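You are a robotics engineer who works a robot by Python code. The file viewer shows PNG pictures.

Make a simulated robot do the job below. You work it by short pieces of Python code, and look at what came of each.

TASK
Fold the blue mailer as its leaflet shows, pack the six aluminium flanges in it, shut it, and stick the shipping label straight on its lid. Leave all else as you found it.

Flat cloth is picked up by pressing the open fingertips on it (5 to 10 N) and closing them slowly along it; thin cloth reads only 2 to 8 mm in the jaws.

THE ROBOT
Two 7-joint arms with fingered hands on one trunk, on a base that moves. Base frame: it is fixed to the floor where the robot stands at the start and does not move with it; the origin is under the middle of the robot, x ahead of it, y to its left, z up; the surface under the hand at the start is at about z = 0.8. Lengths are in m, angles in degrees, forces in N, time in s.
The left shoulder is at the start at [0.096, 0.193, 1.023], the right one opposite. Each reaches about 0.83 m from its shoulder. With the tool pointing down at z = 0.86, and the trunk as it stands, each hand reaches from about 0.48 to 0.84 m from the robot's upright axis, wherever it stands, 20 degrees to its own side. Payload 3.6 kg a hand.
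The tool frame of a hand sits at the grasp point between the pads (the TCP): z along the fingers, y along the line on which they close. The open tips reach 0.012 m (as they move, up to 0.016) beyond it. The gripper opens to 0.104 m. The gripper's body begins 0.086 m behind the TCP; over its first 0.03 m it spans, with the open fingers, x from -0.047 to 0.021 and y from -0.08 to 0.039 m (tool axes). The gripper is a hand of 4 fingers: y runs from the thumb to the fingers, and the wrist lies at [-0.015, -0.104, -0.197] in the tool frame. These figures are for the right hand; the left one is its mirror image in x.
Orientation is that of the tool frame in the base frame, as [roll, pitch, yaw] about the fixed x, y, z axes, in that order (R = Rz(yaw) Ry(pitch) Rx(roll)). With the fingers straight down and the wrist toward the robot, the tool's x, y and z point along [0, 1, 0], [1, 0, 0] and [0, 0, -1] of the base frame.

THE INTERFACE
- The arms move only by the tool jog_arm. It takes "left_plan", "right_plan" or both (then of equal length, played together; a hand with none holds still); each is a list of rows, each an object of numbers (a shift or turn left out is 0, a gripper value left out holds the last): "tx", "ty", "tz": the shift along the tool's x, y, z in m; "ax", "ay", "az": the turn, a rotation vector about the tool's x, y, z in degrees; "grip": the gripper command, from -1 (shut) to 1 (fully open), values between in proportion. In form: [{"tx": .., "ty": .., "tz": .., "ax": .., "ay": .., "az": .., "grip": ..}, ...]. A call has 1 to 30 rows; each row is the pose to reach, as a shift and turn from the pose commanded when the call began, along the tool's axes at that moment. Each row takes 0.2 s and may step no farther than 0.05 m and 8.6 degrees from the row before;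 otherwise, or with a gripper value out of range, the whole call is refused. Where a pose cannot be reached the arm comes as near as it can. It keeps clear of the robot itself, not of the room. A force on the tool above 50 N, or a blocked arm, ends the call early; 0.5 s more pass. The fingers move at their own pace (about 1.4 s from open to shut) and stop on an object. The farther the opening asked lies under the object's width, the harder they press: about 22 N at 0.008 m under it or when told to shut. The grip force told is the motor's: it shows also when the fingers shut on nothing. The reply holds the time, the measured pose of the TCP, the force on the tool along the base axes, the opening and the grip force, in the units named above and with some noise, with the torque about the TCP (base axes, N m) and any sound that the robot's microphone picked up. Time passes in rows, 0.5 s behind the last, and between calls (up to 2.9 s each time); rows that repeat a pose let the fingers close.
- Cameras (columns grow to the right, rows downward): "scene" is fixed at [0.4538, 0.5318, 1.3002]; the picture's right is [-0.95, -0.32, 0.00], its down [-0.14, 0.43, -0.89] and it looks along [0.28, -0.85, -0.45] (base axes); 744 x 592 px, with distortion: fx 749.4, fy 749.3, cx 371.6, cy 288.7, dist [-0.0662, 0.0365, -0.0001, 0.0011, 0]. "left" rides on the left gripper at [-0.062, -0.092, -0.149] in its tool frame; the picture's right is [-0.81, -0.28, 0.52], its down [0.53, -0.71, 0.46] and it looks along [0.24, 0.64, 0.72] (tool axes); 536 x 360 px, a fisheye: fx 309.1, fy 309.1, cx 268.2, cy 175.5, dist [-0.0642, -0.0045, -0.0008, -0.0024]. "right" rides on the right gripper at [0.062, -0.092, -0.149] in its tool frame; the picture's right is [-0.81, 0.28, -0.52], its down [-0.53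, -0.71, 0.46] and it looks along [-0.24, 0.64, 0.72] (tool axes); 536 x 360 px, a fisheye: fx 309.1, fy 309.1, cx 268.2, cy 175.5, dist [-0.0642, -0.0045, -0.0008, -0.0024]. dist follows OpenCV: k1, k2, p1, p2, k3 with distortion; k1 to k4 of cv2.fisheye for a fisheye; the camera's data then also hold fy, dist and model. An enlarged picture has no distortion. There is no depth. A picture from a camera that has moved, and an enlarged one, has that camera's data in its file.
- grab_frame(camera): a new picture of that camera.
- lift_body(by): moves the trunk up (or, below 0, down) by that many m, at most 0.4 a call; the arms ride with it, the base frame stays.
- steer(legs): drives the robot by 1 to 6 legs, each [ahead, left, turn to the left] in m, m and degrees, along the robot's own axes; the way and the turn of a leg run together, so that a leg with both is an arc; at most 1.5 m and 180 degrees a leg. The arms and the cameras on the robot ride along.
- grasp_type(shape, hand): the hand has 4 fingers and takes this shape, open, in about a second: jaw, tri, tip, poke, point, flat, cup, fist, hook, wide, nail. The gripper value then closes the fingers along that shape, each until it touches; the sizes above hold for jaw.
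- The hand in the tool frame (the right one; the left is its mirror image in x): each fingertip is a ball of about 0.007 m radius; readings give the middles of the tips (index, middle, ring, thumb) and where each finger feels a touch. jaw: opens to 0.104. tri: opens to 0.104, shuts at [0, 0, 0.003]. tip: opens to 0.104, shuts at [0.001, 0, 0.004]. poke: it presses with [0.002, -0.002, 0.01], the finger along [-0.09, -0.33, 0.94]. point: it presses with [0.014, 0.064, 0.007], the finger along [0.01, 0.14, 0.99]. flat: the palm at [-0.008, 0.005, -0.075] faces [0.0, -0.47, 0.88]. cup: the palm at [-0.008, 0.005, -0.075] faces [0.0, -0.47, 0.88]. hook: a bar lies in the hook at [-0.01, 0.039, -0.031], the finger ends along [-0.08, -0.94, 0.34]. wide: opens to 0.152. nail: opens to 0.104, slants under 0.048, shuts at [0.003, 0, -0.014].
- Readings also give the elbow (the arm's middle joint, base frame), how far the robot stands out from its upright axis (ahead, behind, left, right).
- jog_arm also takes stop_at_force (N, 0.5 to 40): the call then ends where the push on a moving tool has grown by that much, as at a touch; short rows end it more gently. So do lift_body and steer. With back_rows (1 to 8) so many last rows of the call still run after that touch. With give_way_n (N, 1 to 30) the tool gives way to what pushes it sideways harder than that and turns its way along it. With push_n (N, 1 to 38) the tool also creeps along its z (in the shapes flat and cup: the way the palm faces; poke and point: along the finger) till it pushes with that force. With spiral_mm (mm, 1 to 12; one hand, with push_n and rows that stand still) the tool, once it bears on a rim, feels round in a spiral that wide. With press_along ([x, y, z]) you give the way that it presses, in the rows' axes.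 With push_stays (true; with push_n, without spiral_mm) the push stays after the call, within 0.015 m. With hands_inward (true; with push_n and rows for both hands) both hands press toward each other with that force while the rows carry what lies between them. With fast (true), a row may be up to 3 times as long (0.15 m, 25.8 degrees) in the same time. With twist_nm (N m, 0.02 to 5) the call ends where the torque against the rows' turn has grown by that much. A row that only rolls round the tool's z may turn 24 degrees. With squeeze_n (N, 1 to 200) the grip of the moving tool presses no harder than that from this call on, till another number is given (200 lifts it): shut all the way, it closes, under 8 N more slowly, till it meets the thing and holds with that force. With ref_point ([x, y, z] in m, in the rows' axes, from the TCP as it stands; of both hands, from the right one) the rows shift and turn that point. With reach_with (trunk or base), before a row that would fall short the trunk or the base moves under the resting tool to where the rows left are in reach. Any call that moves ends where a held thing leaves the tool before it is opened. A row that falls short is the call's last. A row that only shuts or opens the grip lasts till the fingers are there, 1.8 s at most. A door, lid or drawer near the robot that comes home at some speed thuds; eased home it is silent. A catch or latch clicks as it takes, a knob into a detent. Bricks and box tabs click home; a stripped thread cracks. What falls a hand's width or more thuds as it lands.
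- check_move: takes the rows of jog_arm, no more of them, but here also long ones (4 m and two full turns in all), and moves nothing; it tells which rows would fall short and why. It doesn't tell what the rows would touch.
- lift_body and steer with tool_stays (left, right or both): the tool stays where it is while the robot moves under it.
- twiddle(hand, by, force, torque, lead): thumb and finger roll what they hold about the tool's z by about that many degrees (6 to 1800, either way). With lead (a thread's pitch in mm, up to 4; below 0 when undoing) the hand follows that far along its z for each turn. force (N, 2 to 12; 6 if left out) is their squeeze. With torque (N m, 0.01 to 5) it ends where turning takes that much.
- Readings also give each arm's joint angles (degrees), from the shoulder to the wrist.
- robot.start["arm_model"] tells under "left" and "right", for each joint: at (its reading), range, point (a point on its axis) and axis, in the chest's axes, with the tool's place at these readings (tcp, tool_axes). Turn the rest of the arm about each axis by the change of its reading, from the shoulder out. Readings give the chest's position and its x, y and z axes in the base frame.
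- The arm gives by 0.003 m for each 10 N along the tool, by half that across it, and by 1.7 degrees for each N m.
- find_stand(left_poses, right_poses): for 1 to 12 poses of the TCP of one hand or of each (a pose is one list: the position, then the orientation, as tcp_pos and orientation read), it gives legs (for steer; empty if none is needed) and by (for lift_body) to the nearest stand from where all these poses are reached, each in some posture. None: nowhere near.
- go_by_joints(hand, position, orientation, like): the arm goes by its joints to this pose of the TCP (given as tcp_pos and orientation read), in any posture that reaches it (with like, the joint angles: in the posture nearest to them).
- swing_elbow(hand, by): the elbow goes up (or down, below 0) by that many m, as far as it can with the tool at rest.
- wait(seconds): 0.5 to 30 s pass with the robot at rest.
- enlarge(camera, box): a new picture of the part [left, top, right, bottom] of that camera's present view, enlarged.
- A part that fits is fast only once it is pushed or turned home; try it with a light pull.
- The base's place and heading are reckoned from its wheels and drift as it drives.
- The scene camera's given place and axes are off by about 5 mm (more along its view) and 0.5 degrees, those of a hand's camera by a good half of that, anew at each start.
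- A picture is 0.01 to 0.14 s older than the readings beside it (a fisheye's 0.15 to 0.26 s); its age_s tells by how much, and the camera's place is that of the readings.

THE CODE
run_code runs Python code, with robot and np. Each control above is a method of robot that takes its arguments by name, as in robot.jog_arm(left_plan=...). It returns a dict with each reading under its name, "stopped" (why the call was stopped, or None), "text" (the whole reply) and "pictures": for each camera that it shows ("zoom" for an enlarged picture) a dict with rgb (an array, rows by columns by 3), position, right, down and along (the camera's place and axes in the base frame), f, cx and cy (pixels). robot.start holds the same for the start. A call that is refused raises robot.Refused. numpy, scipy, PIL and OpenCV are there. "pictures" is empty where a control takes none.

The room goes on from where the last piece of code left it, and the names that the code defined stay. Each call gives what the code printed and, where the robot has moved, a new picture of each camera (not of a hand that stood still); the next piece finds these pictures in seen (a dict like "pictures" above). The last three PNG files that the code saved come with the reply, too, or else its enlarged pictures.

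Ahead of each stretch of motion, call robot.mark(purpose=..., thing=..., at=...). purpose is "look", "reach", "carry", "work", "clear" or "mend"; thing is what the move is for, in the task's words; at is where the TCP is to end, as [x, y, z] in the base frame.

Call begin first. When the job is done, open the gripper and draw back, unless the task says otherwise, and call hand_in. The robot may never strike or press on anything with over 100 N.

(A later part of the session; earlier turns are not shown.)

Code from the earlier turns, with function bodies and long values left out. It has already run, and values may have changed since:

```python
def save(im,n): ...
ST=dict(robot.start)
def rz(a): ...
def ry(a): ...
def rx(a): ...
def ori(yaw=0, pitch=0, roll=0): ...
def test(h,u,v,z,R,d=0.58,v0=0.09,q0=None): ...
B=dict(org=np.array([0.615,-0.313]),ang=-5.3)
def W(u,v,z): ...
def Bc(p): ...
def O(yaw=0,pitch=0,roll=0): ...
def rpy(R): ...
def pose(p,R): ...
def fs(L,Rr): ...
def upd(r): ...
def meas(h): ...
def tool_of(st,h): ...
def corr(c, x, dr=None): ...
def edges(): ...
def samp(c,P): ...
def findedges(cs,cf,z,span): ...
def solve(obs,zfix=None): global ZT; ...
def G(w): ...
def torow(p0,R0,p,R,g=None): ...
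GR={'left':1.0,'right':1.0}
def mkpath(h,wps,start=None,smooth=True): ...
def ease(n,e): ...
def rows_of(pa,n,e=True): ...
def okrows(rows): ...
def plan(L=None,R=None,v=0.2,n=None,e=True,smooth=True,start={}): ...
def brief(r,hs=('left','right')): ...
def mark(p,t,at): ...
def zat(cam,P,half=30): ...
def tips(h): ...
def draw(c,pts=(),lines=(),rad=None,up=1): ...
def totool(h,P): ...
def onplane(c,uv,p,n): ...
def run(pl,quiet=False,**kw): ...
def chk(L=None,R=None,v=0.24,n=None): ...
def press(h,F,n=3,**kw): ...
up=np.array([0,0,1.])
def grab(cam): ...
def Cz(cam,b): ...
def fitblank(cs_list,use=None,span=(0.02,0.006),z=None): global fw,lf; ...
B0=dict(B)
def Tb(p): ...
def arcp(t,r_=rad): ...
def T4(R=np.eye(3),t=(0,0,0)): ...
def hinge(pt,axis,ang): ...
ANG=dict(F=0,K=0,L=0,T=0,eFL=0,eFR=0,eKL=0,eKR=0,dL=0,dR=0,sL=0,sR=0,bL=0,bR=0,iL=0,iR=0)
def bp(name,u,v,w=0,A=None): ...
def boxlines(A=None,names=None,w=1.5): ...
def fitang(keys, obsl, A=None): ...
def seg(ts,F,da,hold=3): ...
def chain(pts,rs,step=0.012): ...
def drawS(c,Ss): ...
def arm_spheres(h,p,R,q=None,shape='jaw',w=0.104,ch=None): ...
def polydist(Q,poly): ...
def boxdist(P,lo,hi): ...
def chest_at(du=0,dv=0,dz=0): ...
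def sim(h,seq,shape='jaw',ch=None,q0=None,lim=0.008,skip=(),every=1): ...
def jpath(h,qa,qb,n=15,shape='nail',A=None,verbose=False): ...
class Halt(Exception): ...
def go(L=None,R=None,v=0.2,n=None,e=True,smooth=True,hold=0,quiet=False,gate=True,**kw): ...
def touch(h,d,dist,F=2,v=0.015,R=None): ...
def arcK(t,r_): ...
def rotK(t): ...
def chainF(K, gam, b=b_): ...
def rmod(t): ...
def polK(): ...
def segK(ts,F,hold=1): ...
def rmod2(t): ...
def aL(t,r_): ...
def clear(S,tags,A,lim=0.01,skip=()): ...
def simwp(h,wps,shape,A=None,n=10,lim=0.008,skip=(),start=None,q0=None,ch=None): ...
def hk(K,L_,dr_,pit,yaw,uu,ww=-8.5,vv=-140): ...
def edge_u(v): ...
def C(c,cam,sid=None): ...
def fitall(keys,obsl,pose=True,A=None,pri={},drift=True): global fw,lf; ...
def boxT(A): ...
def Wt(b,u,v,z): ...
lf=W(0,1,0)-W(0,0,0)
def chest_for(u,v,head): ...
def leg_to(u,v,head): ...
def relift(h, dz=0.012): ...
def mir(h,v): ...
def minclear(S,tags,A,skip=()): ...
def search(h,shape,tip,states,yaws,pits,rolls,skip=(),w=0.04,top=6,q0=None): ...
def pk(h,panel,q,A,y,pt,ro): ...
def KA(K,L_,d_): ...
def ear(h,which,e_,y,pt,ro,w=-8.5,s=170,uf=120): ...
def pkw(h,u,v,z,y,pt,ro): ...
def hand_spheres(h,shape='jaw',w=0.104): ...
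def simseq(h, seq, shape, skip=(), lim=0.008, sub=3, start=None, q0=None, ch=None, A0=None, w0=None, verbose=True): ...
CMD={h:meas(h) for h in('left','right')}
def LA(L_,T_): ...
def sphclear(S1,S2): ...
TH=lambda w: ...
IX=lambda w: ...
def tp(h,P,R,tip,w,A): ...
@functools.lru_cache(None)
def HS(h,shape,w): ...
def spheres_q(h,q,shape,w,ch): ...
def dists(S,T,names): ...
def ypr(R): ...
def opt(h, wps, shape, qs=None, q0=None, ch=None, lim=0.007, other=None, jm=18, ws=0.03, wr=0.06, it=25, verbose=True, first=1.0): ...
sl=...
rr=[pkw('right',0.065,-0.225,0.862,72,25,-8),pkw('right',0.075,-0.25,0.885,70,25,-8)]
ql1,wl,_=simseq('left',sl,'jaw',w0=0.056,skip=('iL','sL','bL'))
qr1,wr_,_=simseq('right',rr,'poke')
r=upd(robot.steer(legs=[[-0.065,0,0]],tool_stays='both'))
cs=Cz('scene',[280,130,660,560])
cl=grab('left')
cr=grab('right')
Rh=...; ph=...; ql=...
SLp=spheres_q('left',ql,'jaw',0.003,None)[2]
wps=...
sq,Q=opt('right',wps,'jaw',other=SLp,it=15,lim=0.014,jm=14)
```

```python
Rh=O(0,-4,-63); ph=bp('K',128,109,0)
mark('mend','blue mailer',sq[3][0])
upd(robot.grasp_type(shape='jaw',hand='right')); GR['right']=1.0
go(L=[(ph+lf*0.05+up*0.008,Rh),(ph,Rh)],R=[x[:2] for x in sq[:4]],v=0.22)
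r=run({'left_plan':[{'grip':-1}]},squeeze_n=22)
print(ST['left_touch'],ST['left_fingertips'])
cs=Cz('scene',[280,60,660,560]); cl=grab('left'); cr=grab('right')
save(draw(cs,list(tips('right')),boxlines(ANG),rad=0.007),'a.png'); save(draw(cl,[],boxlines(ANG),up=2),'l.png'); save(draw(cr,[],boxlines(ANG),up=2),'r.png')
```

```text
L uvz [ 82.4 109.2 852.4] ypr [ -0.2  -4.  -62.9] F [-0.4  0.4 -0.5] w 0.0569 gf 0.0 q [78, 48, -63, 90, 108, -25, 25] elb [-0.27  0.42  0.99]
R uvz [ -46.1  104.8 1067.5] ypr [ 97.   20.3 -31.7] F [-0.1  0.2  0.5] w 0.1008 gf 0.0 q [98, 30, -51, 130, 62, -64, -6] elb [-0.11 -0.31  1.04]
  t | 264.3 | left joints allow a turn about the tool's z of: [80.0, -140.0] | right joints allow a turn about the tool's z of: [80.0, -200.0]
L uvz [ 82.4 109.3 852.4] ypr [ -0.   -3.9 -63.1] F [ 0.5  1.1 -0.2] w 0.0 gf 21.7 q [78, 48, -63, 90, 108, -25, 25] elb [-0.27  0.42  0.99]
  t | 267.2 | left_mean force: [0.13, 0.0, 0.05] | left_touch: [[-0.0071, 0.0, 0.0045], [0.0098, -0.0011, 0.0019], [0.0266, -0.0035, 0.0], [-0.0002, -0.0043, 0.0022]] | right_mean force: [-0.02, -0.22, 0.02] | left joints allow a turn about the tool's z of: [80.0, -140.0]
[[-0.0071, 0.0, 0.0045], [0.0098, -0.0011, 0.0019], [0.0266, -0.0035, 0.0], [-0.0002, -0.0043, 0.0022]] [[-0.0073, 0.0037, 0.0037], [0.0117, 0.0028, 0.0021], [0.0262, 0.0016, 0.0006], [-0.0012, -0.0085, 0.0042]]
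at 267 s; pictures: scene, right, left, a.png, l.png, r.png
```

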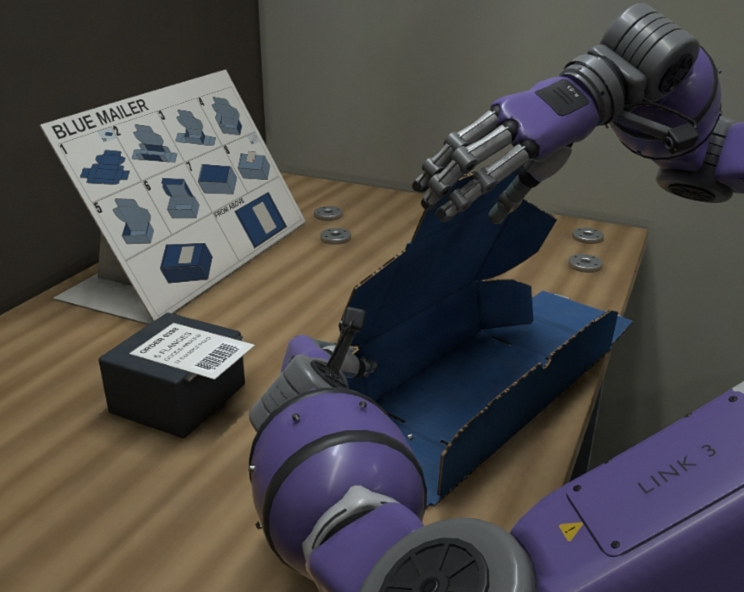

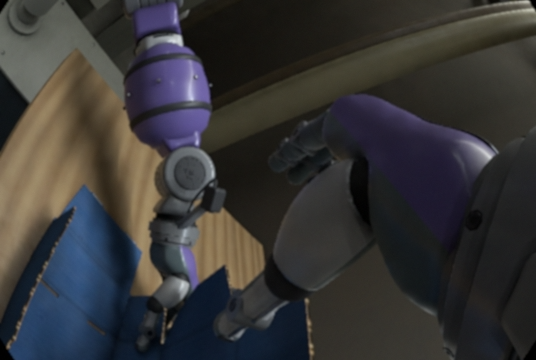

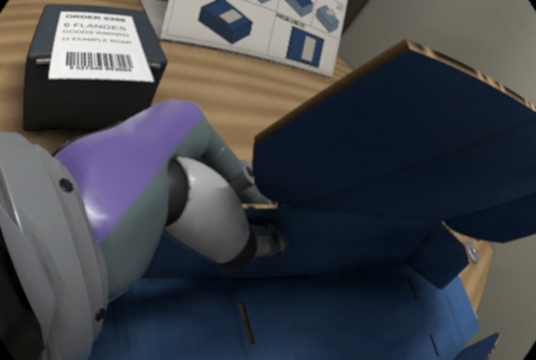

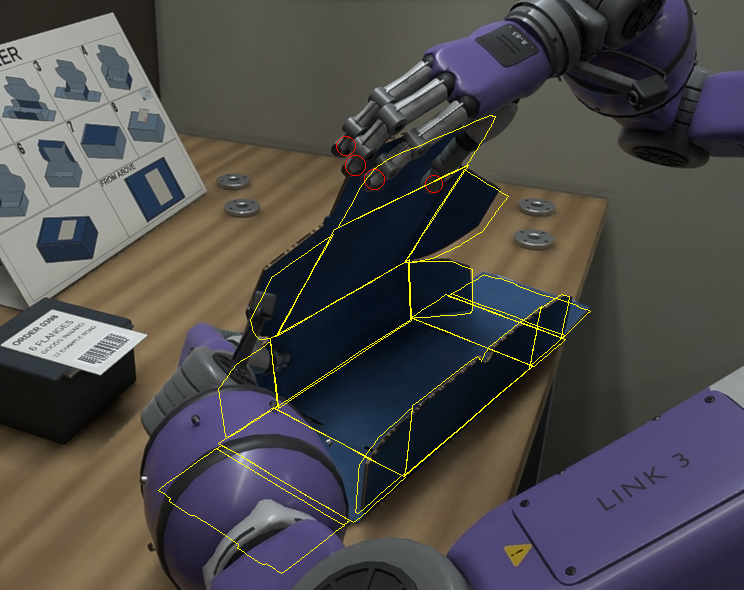

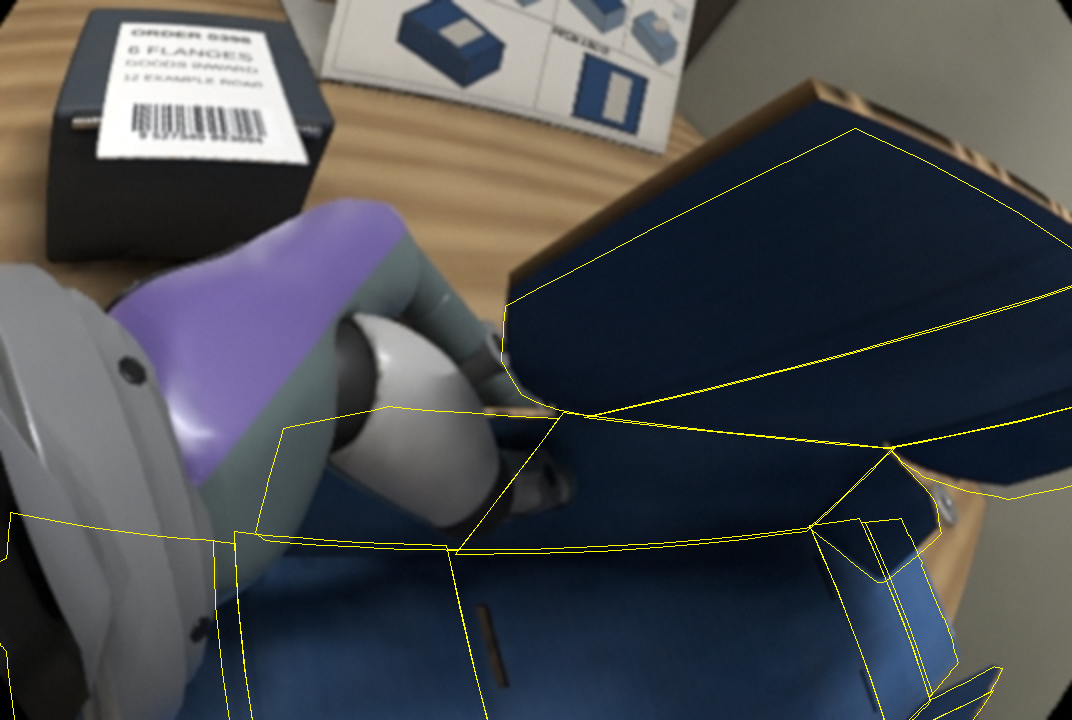

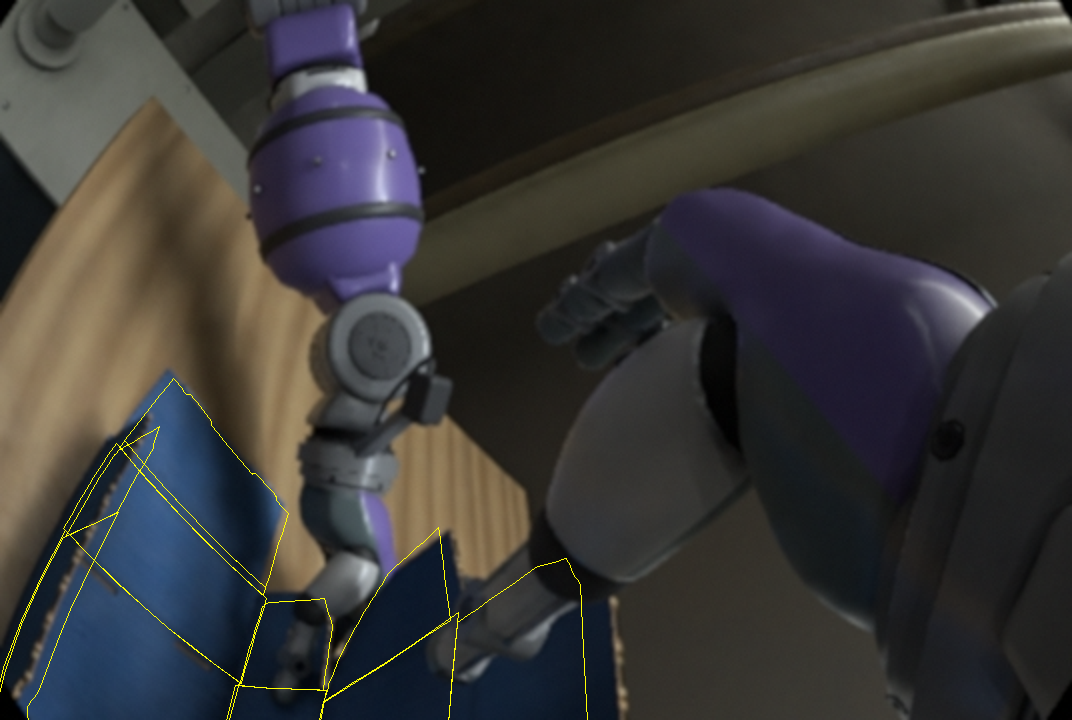

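```python
mark('mend','blue mailer',meas('left')[0])
dn=(meas('left')[1].T@[0,0,-1.]).round(3).tolist()
r=press('left',11,n=4,press_along=dn,push_stays=True)
print(ST['left_touch'])
mark('mend','blue mailer',sq[6][0])
go(R=[x[:2] for x in sq[4:7]],v=0.12)
brief(ST|{'text':''},['left'])
cs=Cz('scene',[280,60,660,560]); cl=grab('left'); cr=grab('right'); A=dict(ANG,L=-10)
save(draw(cs,list(tips('right')),boxlines(A),rad=0.007),'a.png'); save(draw(cl,[],boxlines(A),up=2),'l.png'); save(draw(cr,[],boxlines(A),up=2),'r.png')
```

```text
L uvz [ 84.2 108.3 849.5] ypr [  0.1  -3.7 -63.3] F [ 1.8  2.3 10.5] w 0.0 gf 22.3 q [77, 48, -62, 90, 109, -25, 23] elb [-0.27  0.42  0.98]
  t | 268.2 | left_mean force: [1.26, 0.5, 7.14] | left_still pressing with: 11 | left_touch: [[-0.0085, 0.0003, 0.004], [0.0103, -0.0029, 0.002], [0.0267, -0.0045, -0.0001], [-0.0022, -0.0037, 0.0026]] | right_mean force: [-0.02, 0.16, -0.21] | left joints allow a turn about the tool's z of: [80.0, -130.0]
[[-0.0085, 0.0003, 0.004], [0.0103, -0.0029, 0.002], [0.0267, -0.0045, -0.0001], [-0.0022, -0.0037, 0.0026]]
R uvz [ 136.9  102.7 1093.3] ypr [ 86.   21.  -47.4] F [-1.6 -0.5 -0.2] w 0.1008 gf 0.1 q [101, 24, -54, 104, 44, -55, -16] elb [-0.09 -0.27  1.05]
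  t | 270.8 | left_still pressing with: 11 | left_touch: [[-0.0081, 0.0023, 0.005], [0.0102, -0.0026, 0.0022], [0.0252, -0.0081, -0.0012], [-0.0011, -0.0032, 0.0028]] | right_touch: [-, -, -, [-0.0029, -0.06, 0.0079]] | right joints allow a turn about the tool's z of: [150.0, -180.0]
L uvz [ 84.3 110.  846.6] ypr [  0.2  -3.9 -63.5] F [ 4.6  0.9 10.3] w 0.0 gf 21.8 q [76, 47, -62, 89, 109, -25, 23] elb [-0.27  0.41  0.98]
  t | 270.8 |
at 271 s; pictures: scene, right, left, a.png, l.png, r.png
```

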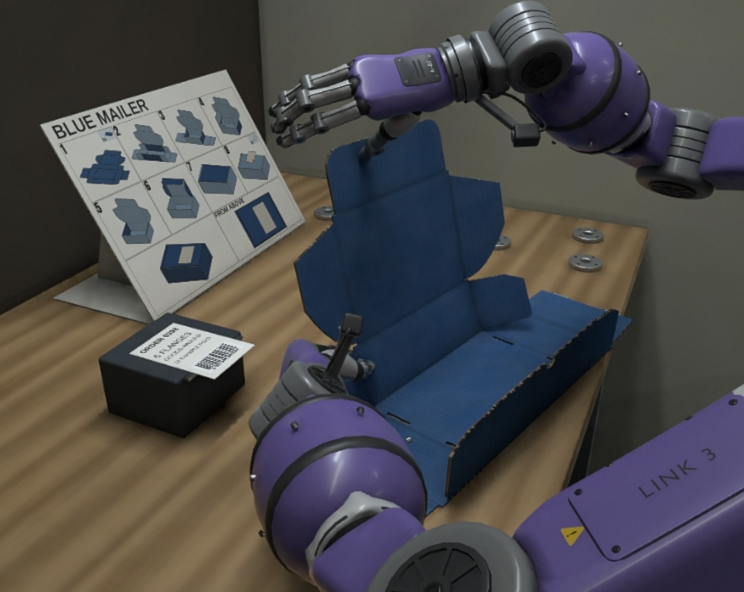

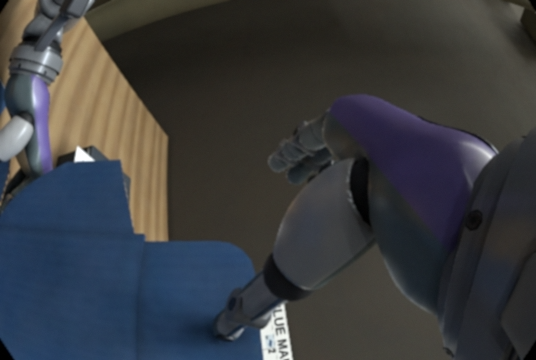

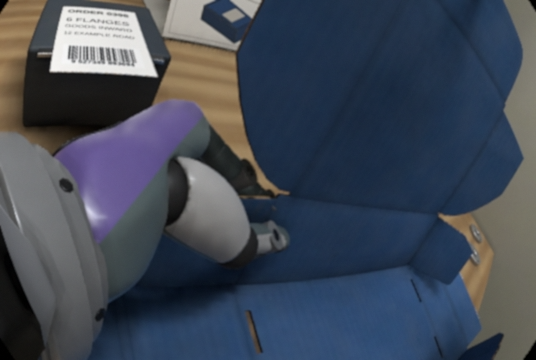

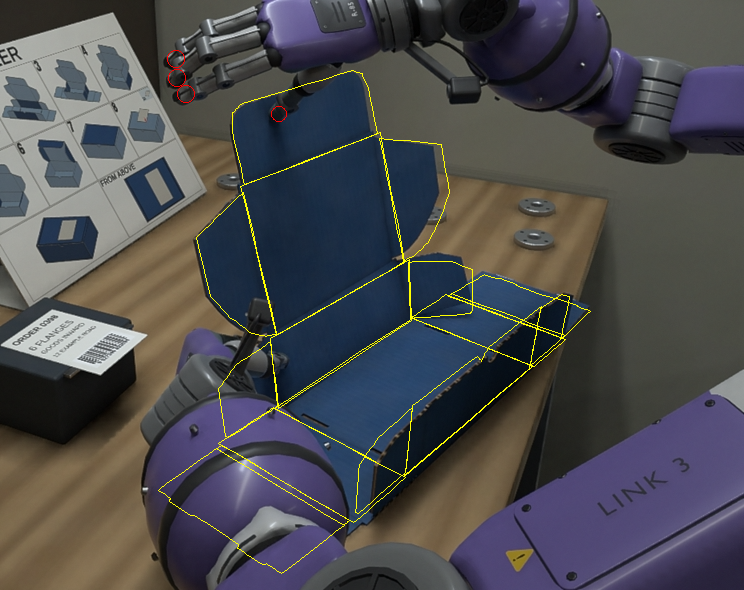

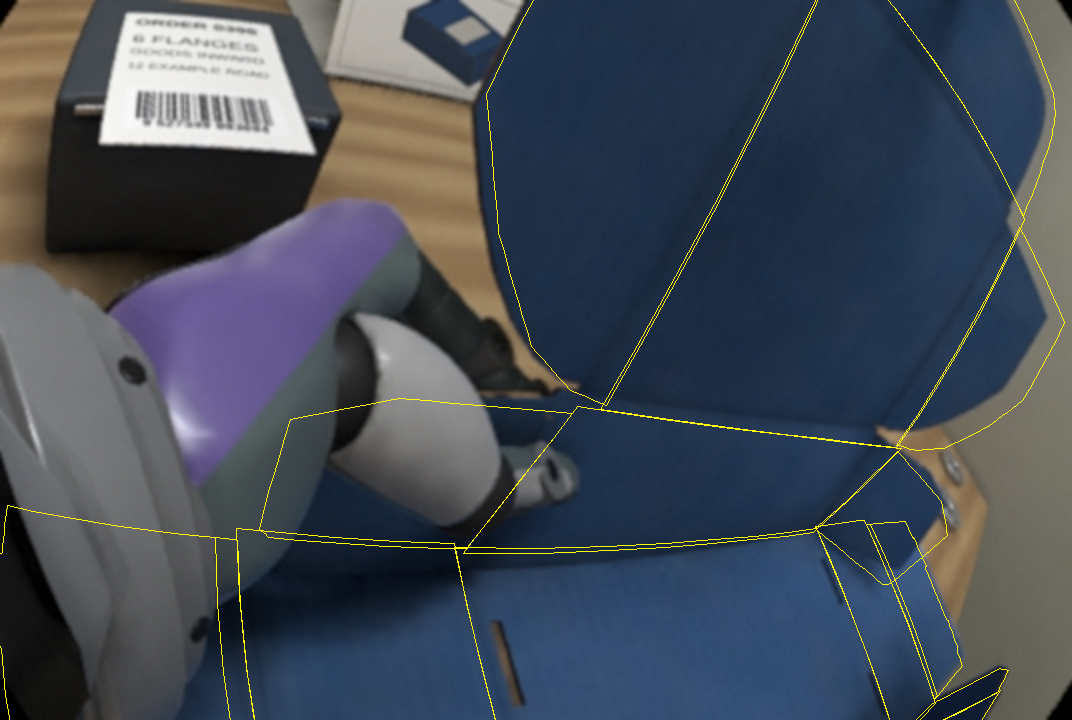

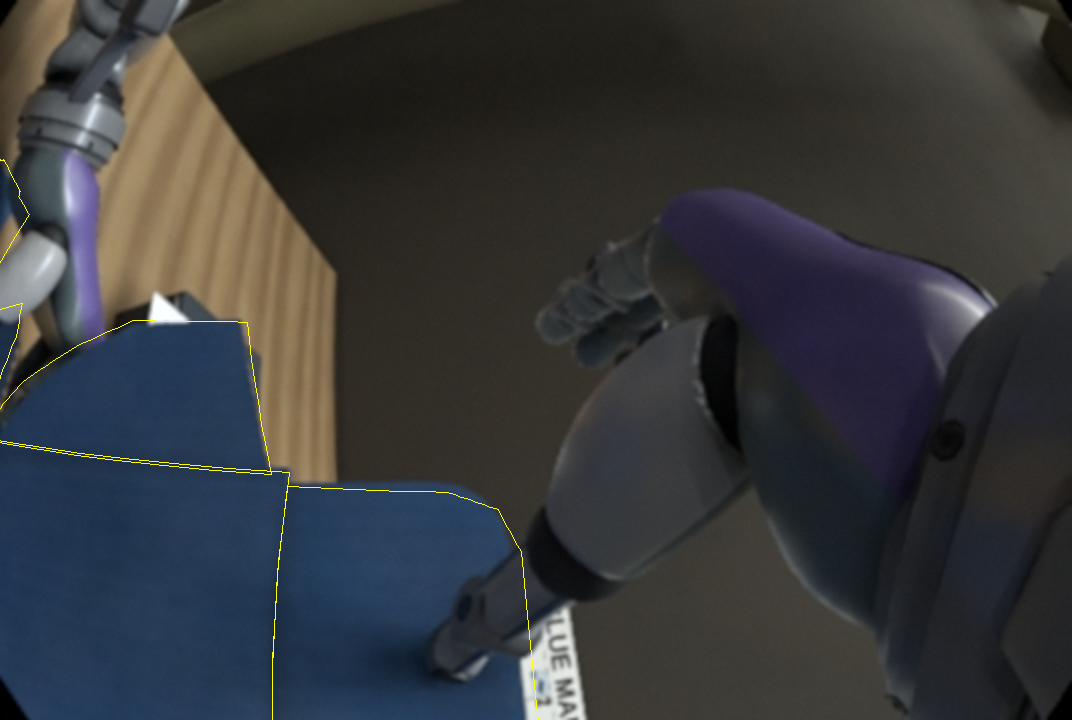

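```python
z1=zat('scene',bp('F',-100,115,0),70); z2=zat('scene',bp('K',130,-115,0),70); z3=zat('scene',bp('F',-100,-150,0),70)
save(z1['rgb'],'a.png'); save(z2['rgb'],'b.png'); save(z3['rgb'],'c.png')
Sl,tl=arm_spheres('left',*meas('left'),None,'jaw',0.003)
for L_ in(0,-15,-25,-35,-45):
    print(L_,clear(Sl,tl,dict(ANG,K=76,L=L_),0.015,skip=('K','eKL')))
```

```text
0 {'index/L': 12, 'index/dL': 11}
-15 {'index/L': 12, 'index/dL': 11}
-25 {'index/L': 12, 'index/dL': 9}
-35 {'index/L': 12, 'index/dL': 6}
-45 {'index/L': 12, 'index/dL': 3}
at 271 s; pictures: a.png, b.png, c.png
```

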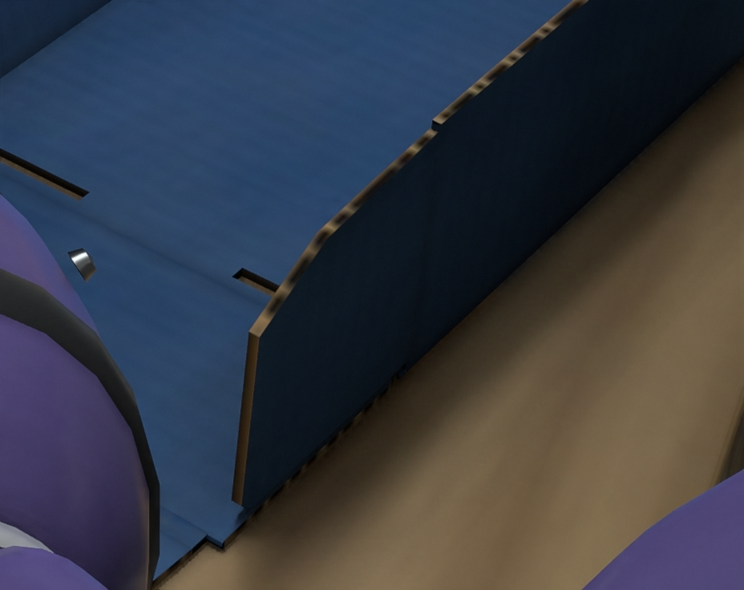

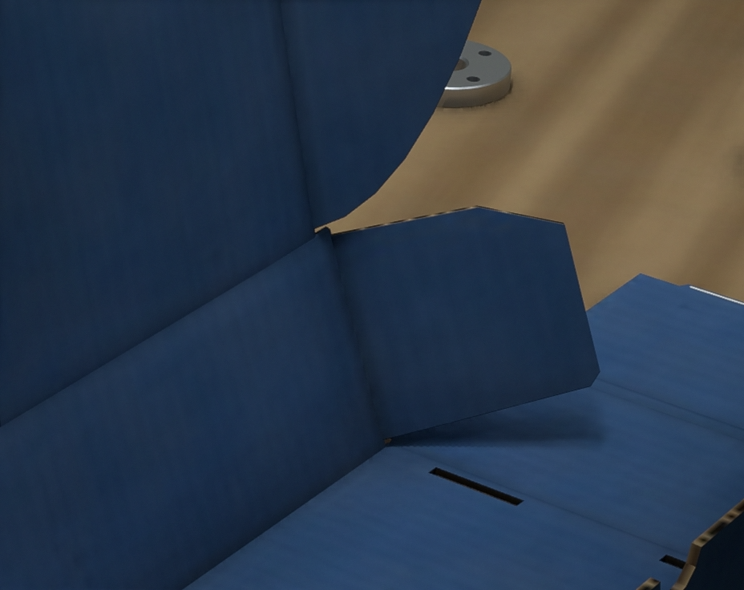

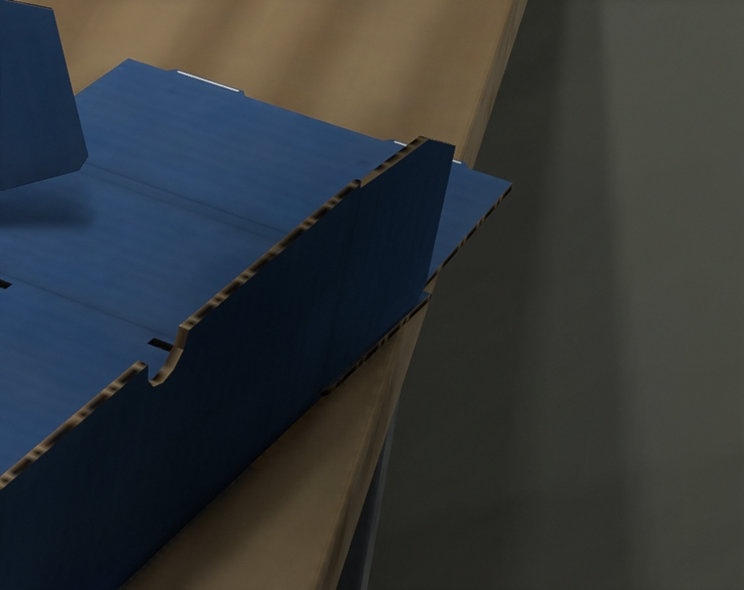

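```python
z4=zat('scene',bp('L',290,50,0,dict(ANG,L=-10)),110); save(z4['rgb'],'a.png')
obs=[(z1,(436,123),'F',(-151,115,0)),(z1,(254,333),'eFL',(-133,186.7,0)),(z1,(222,544),'sL',(-77.5,193,0)),
(z2,(325,229),'K',(151.5,-115,0)),(z2,(388,442),'K',(77,-115,1.5)),(z2,(565,223),'eKR',(133,-186.7,0)),(z2,(640,274),'iR',(70.5,-272.3,1.5)),
(z3,(511,184),'iR',(-70.5,-272.3,1.5)),(z3,(358,183),'F',(-151,-115,0))]
fitall(['F','K','eKR'],obs,drift=False)
print(Tb(W(0,0,0.8)),B['ang']-B0['ang'])
save(draw(z4,list(tips('right')),boxlines(dict(ANG,L=0)),rad=.007),'b.png')
```

```text
{'F': 87.3, 'K': 68.6, 'eKR': 53.0} pose [ 0.5639 -0.2189] -22.08 soff [-0.0017 -0.0059 -0.0095] res mm [0.6 0.3 0.4 1.1 0.8 0.5 2.1 2.  1.2]
[-0.0624  0.0897  0.8   ] -16.748683514437683
at 271 s; pictures: a.png, b.png
```

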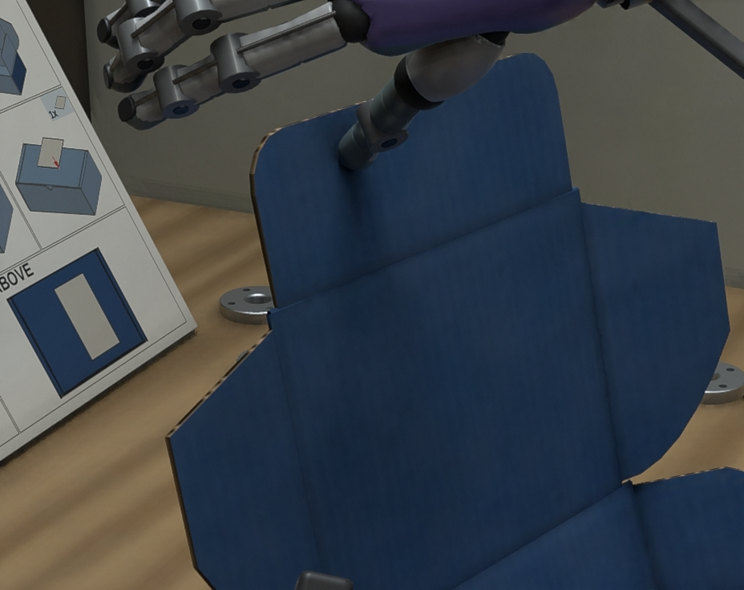

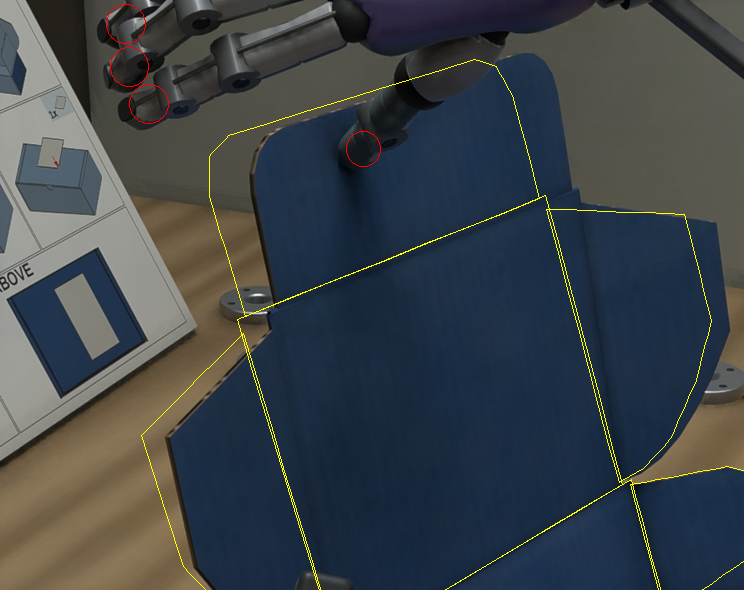

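```python
A0=dict(ANG,L=7,T=-3); 
thb=tips('right')[3]; T_=boxT(A0)['T']; print('thumb in tuck frame',((thb-T_[:3,3])@T_[:3,:3]*1000).round(1))
sp=[tp('right',bp('T',349,48,8.5,A),R,TH(.104),.104,A) for A,R in((dict(A0,L=-10),O(82,22,-48)),(dict(A0,L=-30),O(79,22,-49)),(dict(A0,L=-48),O(77,23,-50)))]
q,wst,em=simseq('right',sp,'jaw',A0=A0,lim=0.015)
mark('mend','blue mailer',sp[-1][0])
go(R=[x[:2] for x in sp],v=0.1)
brief(ST|{'text':''},['left'])
cs=Cz('scene',[200,130,660,560]); cl=grab('left'); A=sp[-1][3]
save(draw(cs,list(tips('right')),boxlines(A),rad=0.007),'a.png'); save(draw(cl,[],boxlines(A),up=2),'l.png')
```

```text
thumb in tuck frame [351.1  49.2  19.1]
right ikerr 0.0000 [98, 11, -58, 61, 42, -25, -32] {'thumb/T': (0, 1.7)}
R uvz [295.8 100.1 971.8] ypr [ 77.1  22.8 -49.9] F [-0.6 -0.8  1.5] w 0.0928 gf 0.1 q [97, 11, -57, 62, 42, -26, -32] elb [-0.09 -0.2   1.02]
  t | 273.8 | left_still pressing with: 11 | left_touch: [[-0.0077, 0.0024, 0.0046], [0.0091, -0.0044, 0.0001], -, [-0.0011, -0.0044, 0.0029]] | right_touch: [-, -, -, [0.0022, -0.0652, 0.0076]] | right joints allow a turn about the tool's z of: [60.0, -50.0]
L uvz [ 90.8 110.8 843.1] ypr [ -1.3  -4.3 -63.6] F [ 3.7  0.7 11.6] w 0.0 gf 22.6 q [76, 47, -62, 88, 110, -26, 22] elb [-0.26  0.43  0.98]
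  t | 273.8 |
at 275 s; pictures: scene, right, a.png, l.png
```

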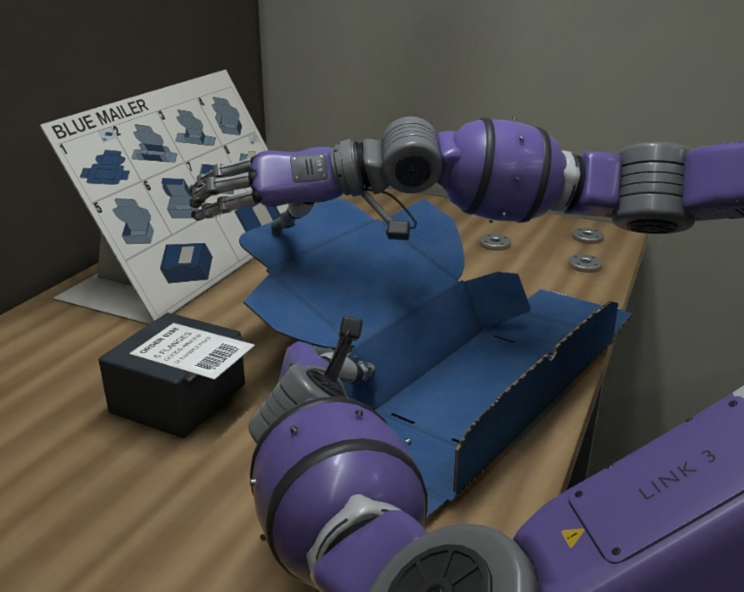

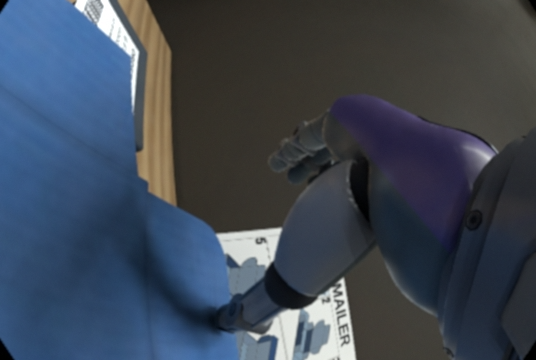

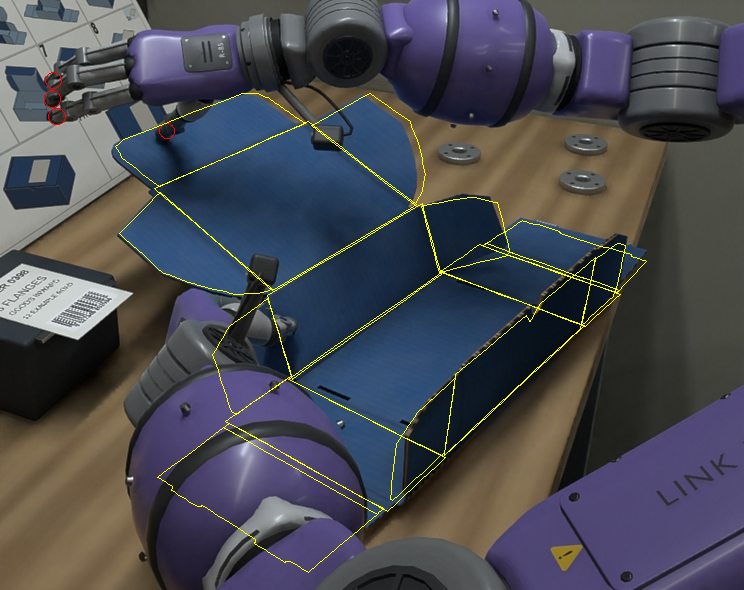

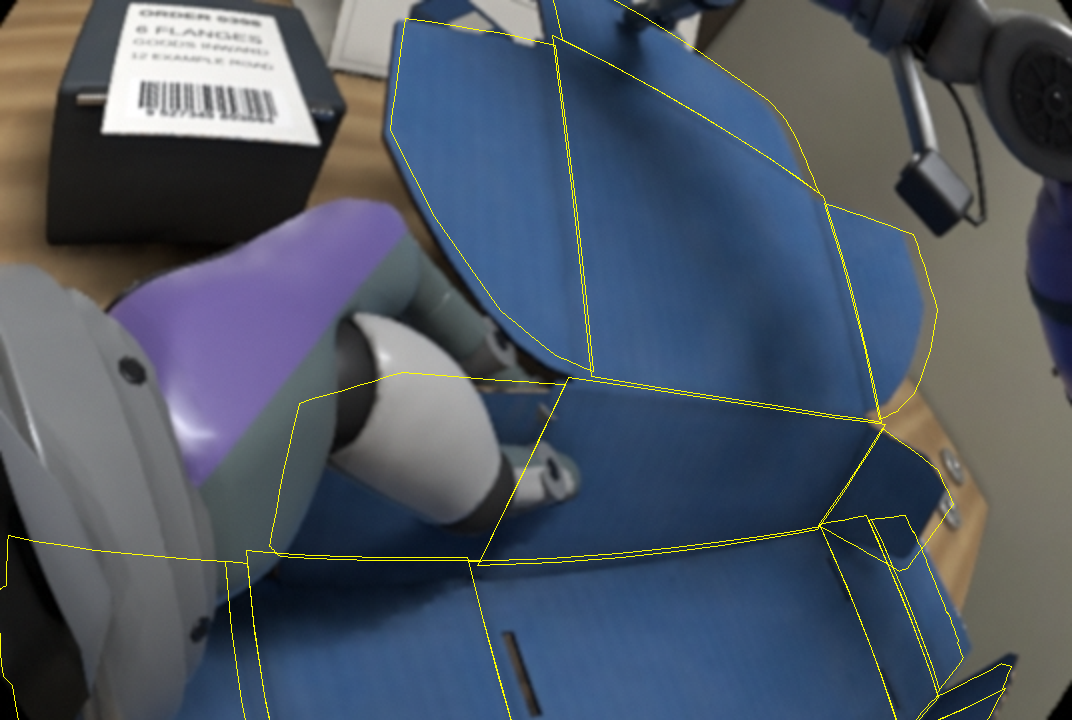

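```python
z1=zat('scene',bp('F',-100,115,0),70); z2=zat('scene',bp('K',130,-115,0),90); z3=zat('scene',bp('L',270,120,0,dict(ANG,L=-48)),80)
save(z1['rgb'],'a.png'); save(z2['rgb'],'b.png'); save(z3['rgb'],'c.png')
Sl,tl=arm_spheres('left',*meas('left'),None,'jaw',0.003)
for L_ in(-48,-55,-60,-65):
    print(L_,clear(Sl,tl,dict(ANG,K=68,L=L_),0.015,skip=('K','eKL')))
```

```text
-48 {'index/L': 13, 'index/dL': 1, 'ring/table': 11}
-55 {'index/L': 13, 'index/dL': -1, 'ring/table': 11}
-60 {'index/L': 13, 'index/dL': -2, 'ring/table': 11}
-65 {'index/L': 13, 'index/dL': -3, 'middle/dL': 14, 'ring/table': 11}
at 280 s; pictures: a.png, b.png, c.png
```

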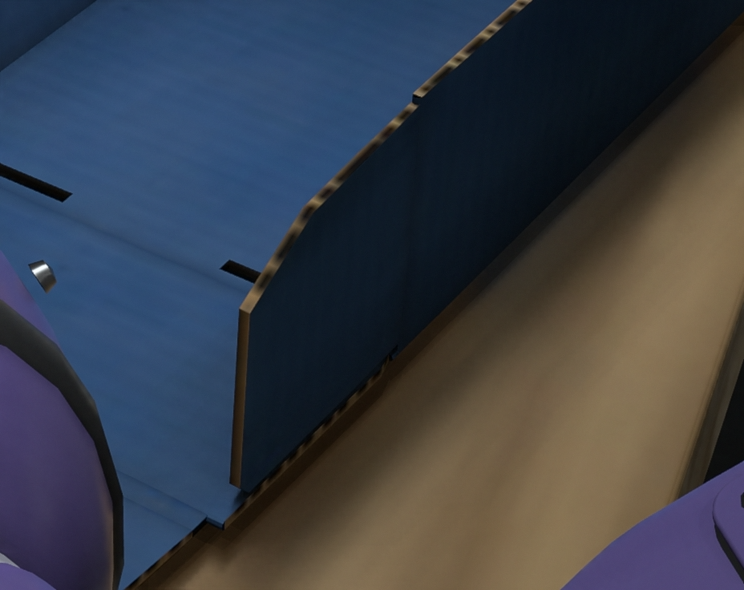

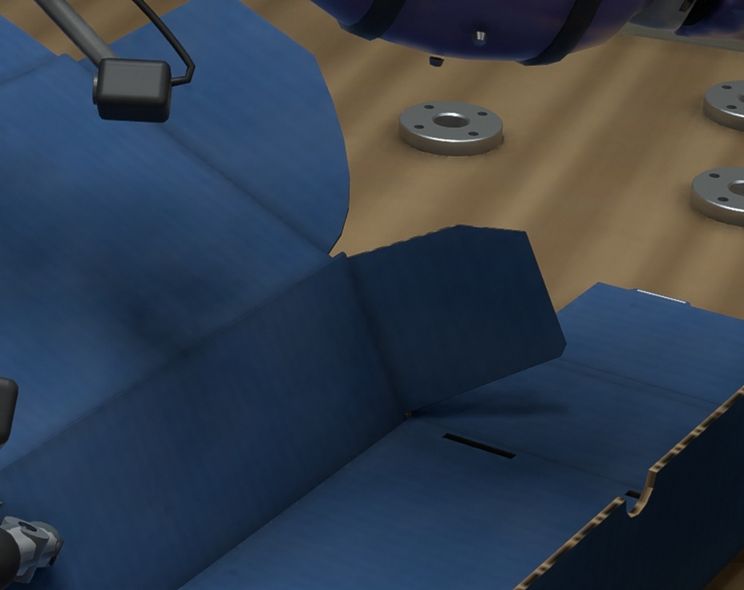

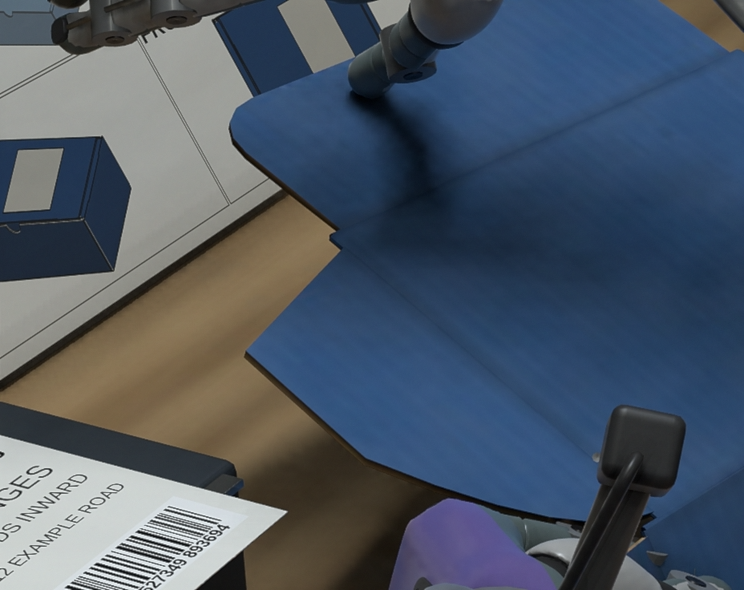

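```python
def holdpose(h,u,v,yaw,roll,w,dz=0.0):
    tp_=np.array([[.006,w/2+.007,.0035],[-.011,w/2+.008,.0044],[-.027,w/2+.008,.0004],[0,-(w/2+.0075),.0026]]); 
    if h=='left': tp_[:,0]*=-1
    f=lambda pt:(lambda z:z[:3].min()-z[3])((tp_@O(yaw,pt,roll).T)[:,2])
    from scipy.optimize import brentq
    pt=brentq(f,-25,25); R=O(yaw,pt,roll); z=0.802+0.0075-(tp_@R.T)[:,2].min()
    return W(u,v,z+dz),R
A1=dict(ANG,K=67,L=-48,T=-3)
thb=tips('right')[3]; T_=boxT(A1)['T']; print('thumb in tuck frame',((thb-T_[:3,3])@T_[:3,:3]*1000).round(1))
ph_,Rh_=holdpose('right',0.0,-0.04,55,5,0.08); print(Bc(ph_),ypr(Rh_))
sp=[tp('right',bp('T',347,48,8.5,A),R,TH(.104),.104,A) for A,R in((dict(A1,L=-60),O(76,23,-50)),)]
q,wst,em=simseq('right',sp,'jaw',A0=A1,lim=0.015)
sb=[tp('right',bp('T',347,v_,w_,A),R,TH(.104),.104,A) for A,R,v_,w_ in((dict(A1,K=72,L=-42),O(77,22,-48),48,8.5),(dict(A1,K=80,L=-27),O(77,22,-44),48,8.5),(dict(A1,K=80,L=-20),O(75,20,-35),35,40))]
sb+=[(W(0.03,-0.01,1.02),O(65,12,-15),0.09,sb[-1][3]),(ph_+up*0.10,Rh_,0.08,sb[-1][3])]
q,wst2,em=simseq('right',sb,'jaw',A0=sp[-1][3],start=sp[-1][:2],q0=q,lim=0.015)
print(sphclear(arm_spheres('right',*sb[-1][:2],q,'jaw',.08)[0],arm_spheres('left',*meas('left'),ST['left_joint angles'],'jaw',0.003)[0]))
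```

```text
thumb in tuck frame [345.7  48.5  18.8]
[ 0.     -0.04    0.8135] [55.      1.6505  5.    ]
right ikerr 0.0000 [96, 8, -60, 51, 46, -17, -37] {'thumb/T': (1, 1.0)}
right ikerr 0.0000 [82, 46, -46, 119, 71, -75, 9] {'thumb/T': (0, 1.2)}
0.12718220552167517
at 280 s; pictures: none, as the robot has not moved
```

```python
mark('mend','blue mailer',sp[-1][0])
go(R=[x[:2] for x in sp],v=0.08,hold=1)
mark('reach','blue mailer',sb[-1][0])
go(R=[(x[0],x[1],G(x[2])) for x in sb],v=0.2)
brief(ST|{'text':''},['left'])
cs=Cz('scene',[200,130,660,560]); cl=grab('left'); cr=grab('right'); A=dict(ANG,K=76,L=-28)
save(draw(cs,list(tips('right')),boxlines(A),rad=0.007),'a.png'); save(draw(cl,[],boxlines(A),up=2),'l.png'); save(draw(cr,[],boxlines(A),up=2),'r.png')
```

```text
R uvz [308.4 101.4 926.3] ypr [ 76.1  22.8 -50.1] F [-0.7  0.1  1.2] w 0.0905 gf 0.1 q [96, 8, -60, 52, 45, -18, -37] elb [-0.1  -0.18  1.01]
  t | 281.8 | left_still pressing with: 11 | left_touch: [[-0.008, 0.0027, 0.0034], [0.008, -0.0042, 0.0009], -, [-0.0006, -0.0034, 0.0032]] | right_touch: [-, -, -, [0.0044, -0.0616, 0.0096]] | right joints allow a turn about the tool's z of: [40.0, 0.0]
R uvz [ -1.4 -39.6 913.8] ypr [55.1  1.7  4.8] F [ 0.  -0.1  0. ] w 0.0802 gf 0.1 q [82, 46, -46, 119, 71, -74, 10] elb [-0.18 -0.37  1.  ]
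  t | 286.0 | left_still pressing with: 11 | left_touch: [[-0.0078, 0.0021, 0.0049], [0.0095, -0.004, 0.0016], -, [-0.0008, -0.0042, 0.0025]] | right joints allow a turn about the tool's z of: [150.0, -180.0]
L uvz [ 88.9 111.4 845. ] ypr [ -1.4  -4.  -63.4] F [ 0.9 -0.2 11.3] w 0.0 gf 21.9 q [76, 47, -62, 89, 110, -25, 23] elb [-0.26  0.43  0.97]
  t | 286.0 |
at 286 s; pictures: scene, right, a.png, l.png, r.png
```

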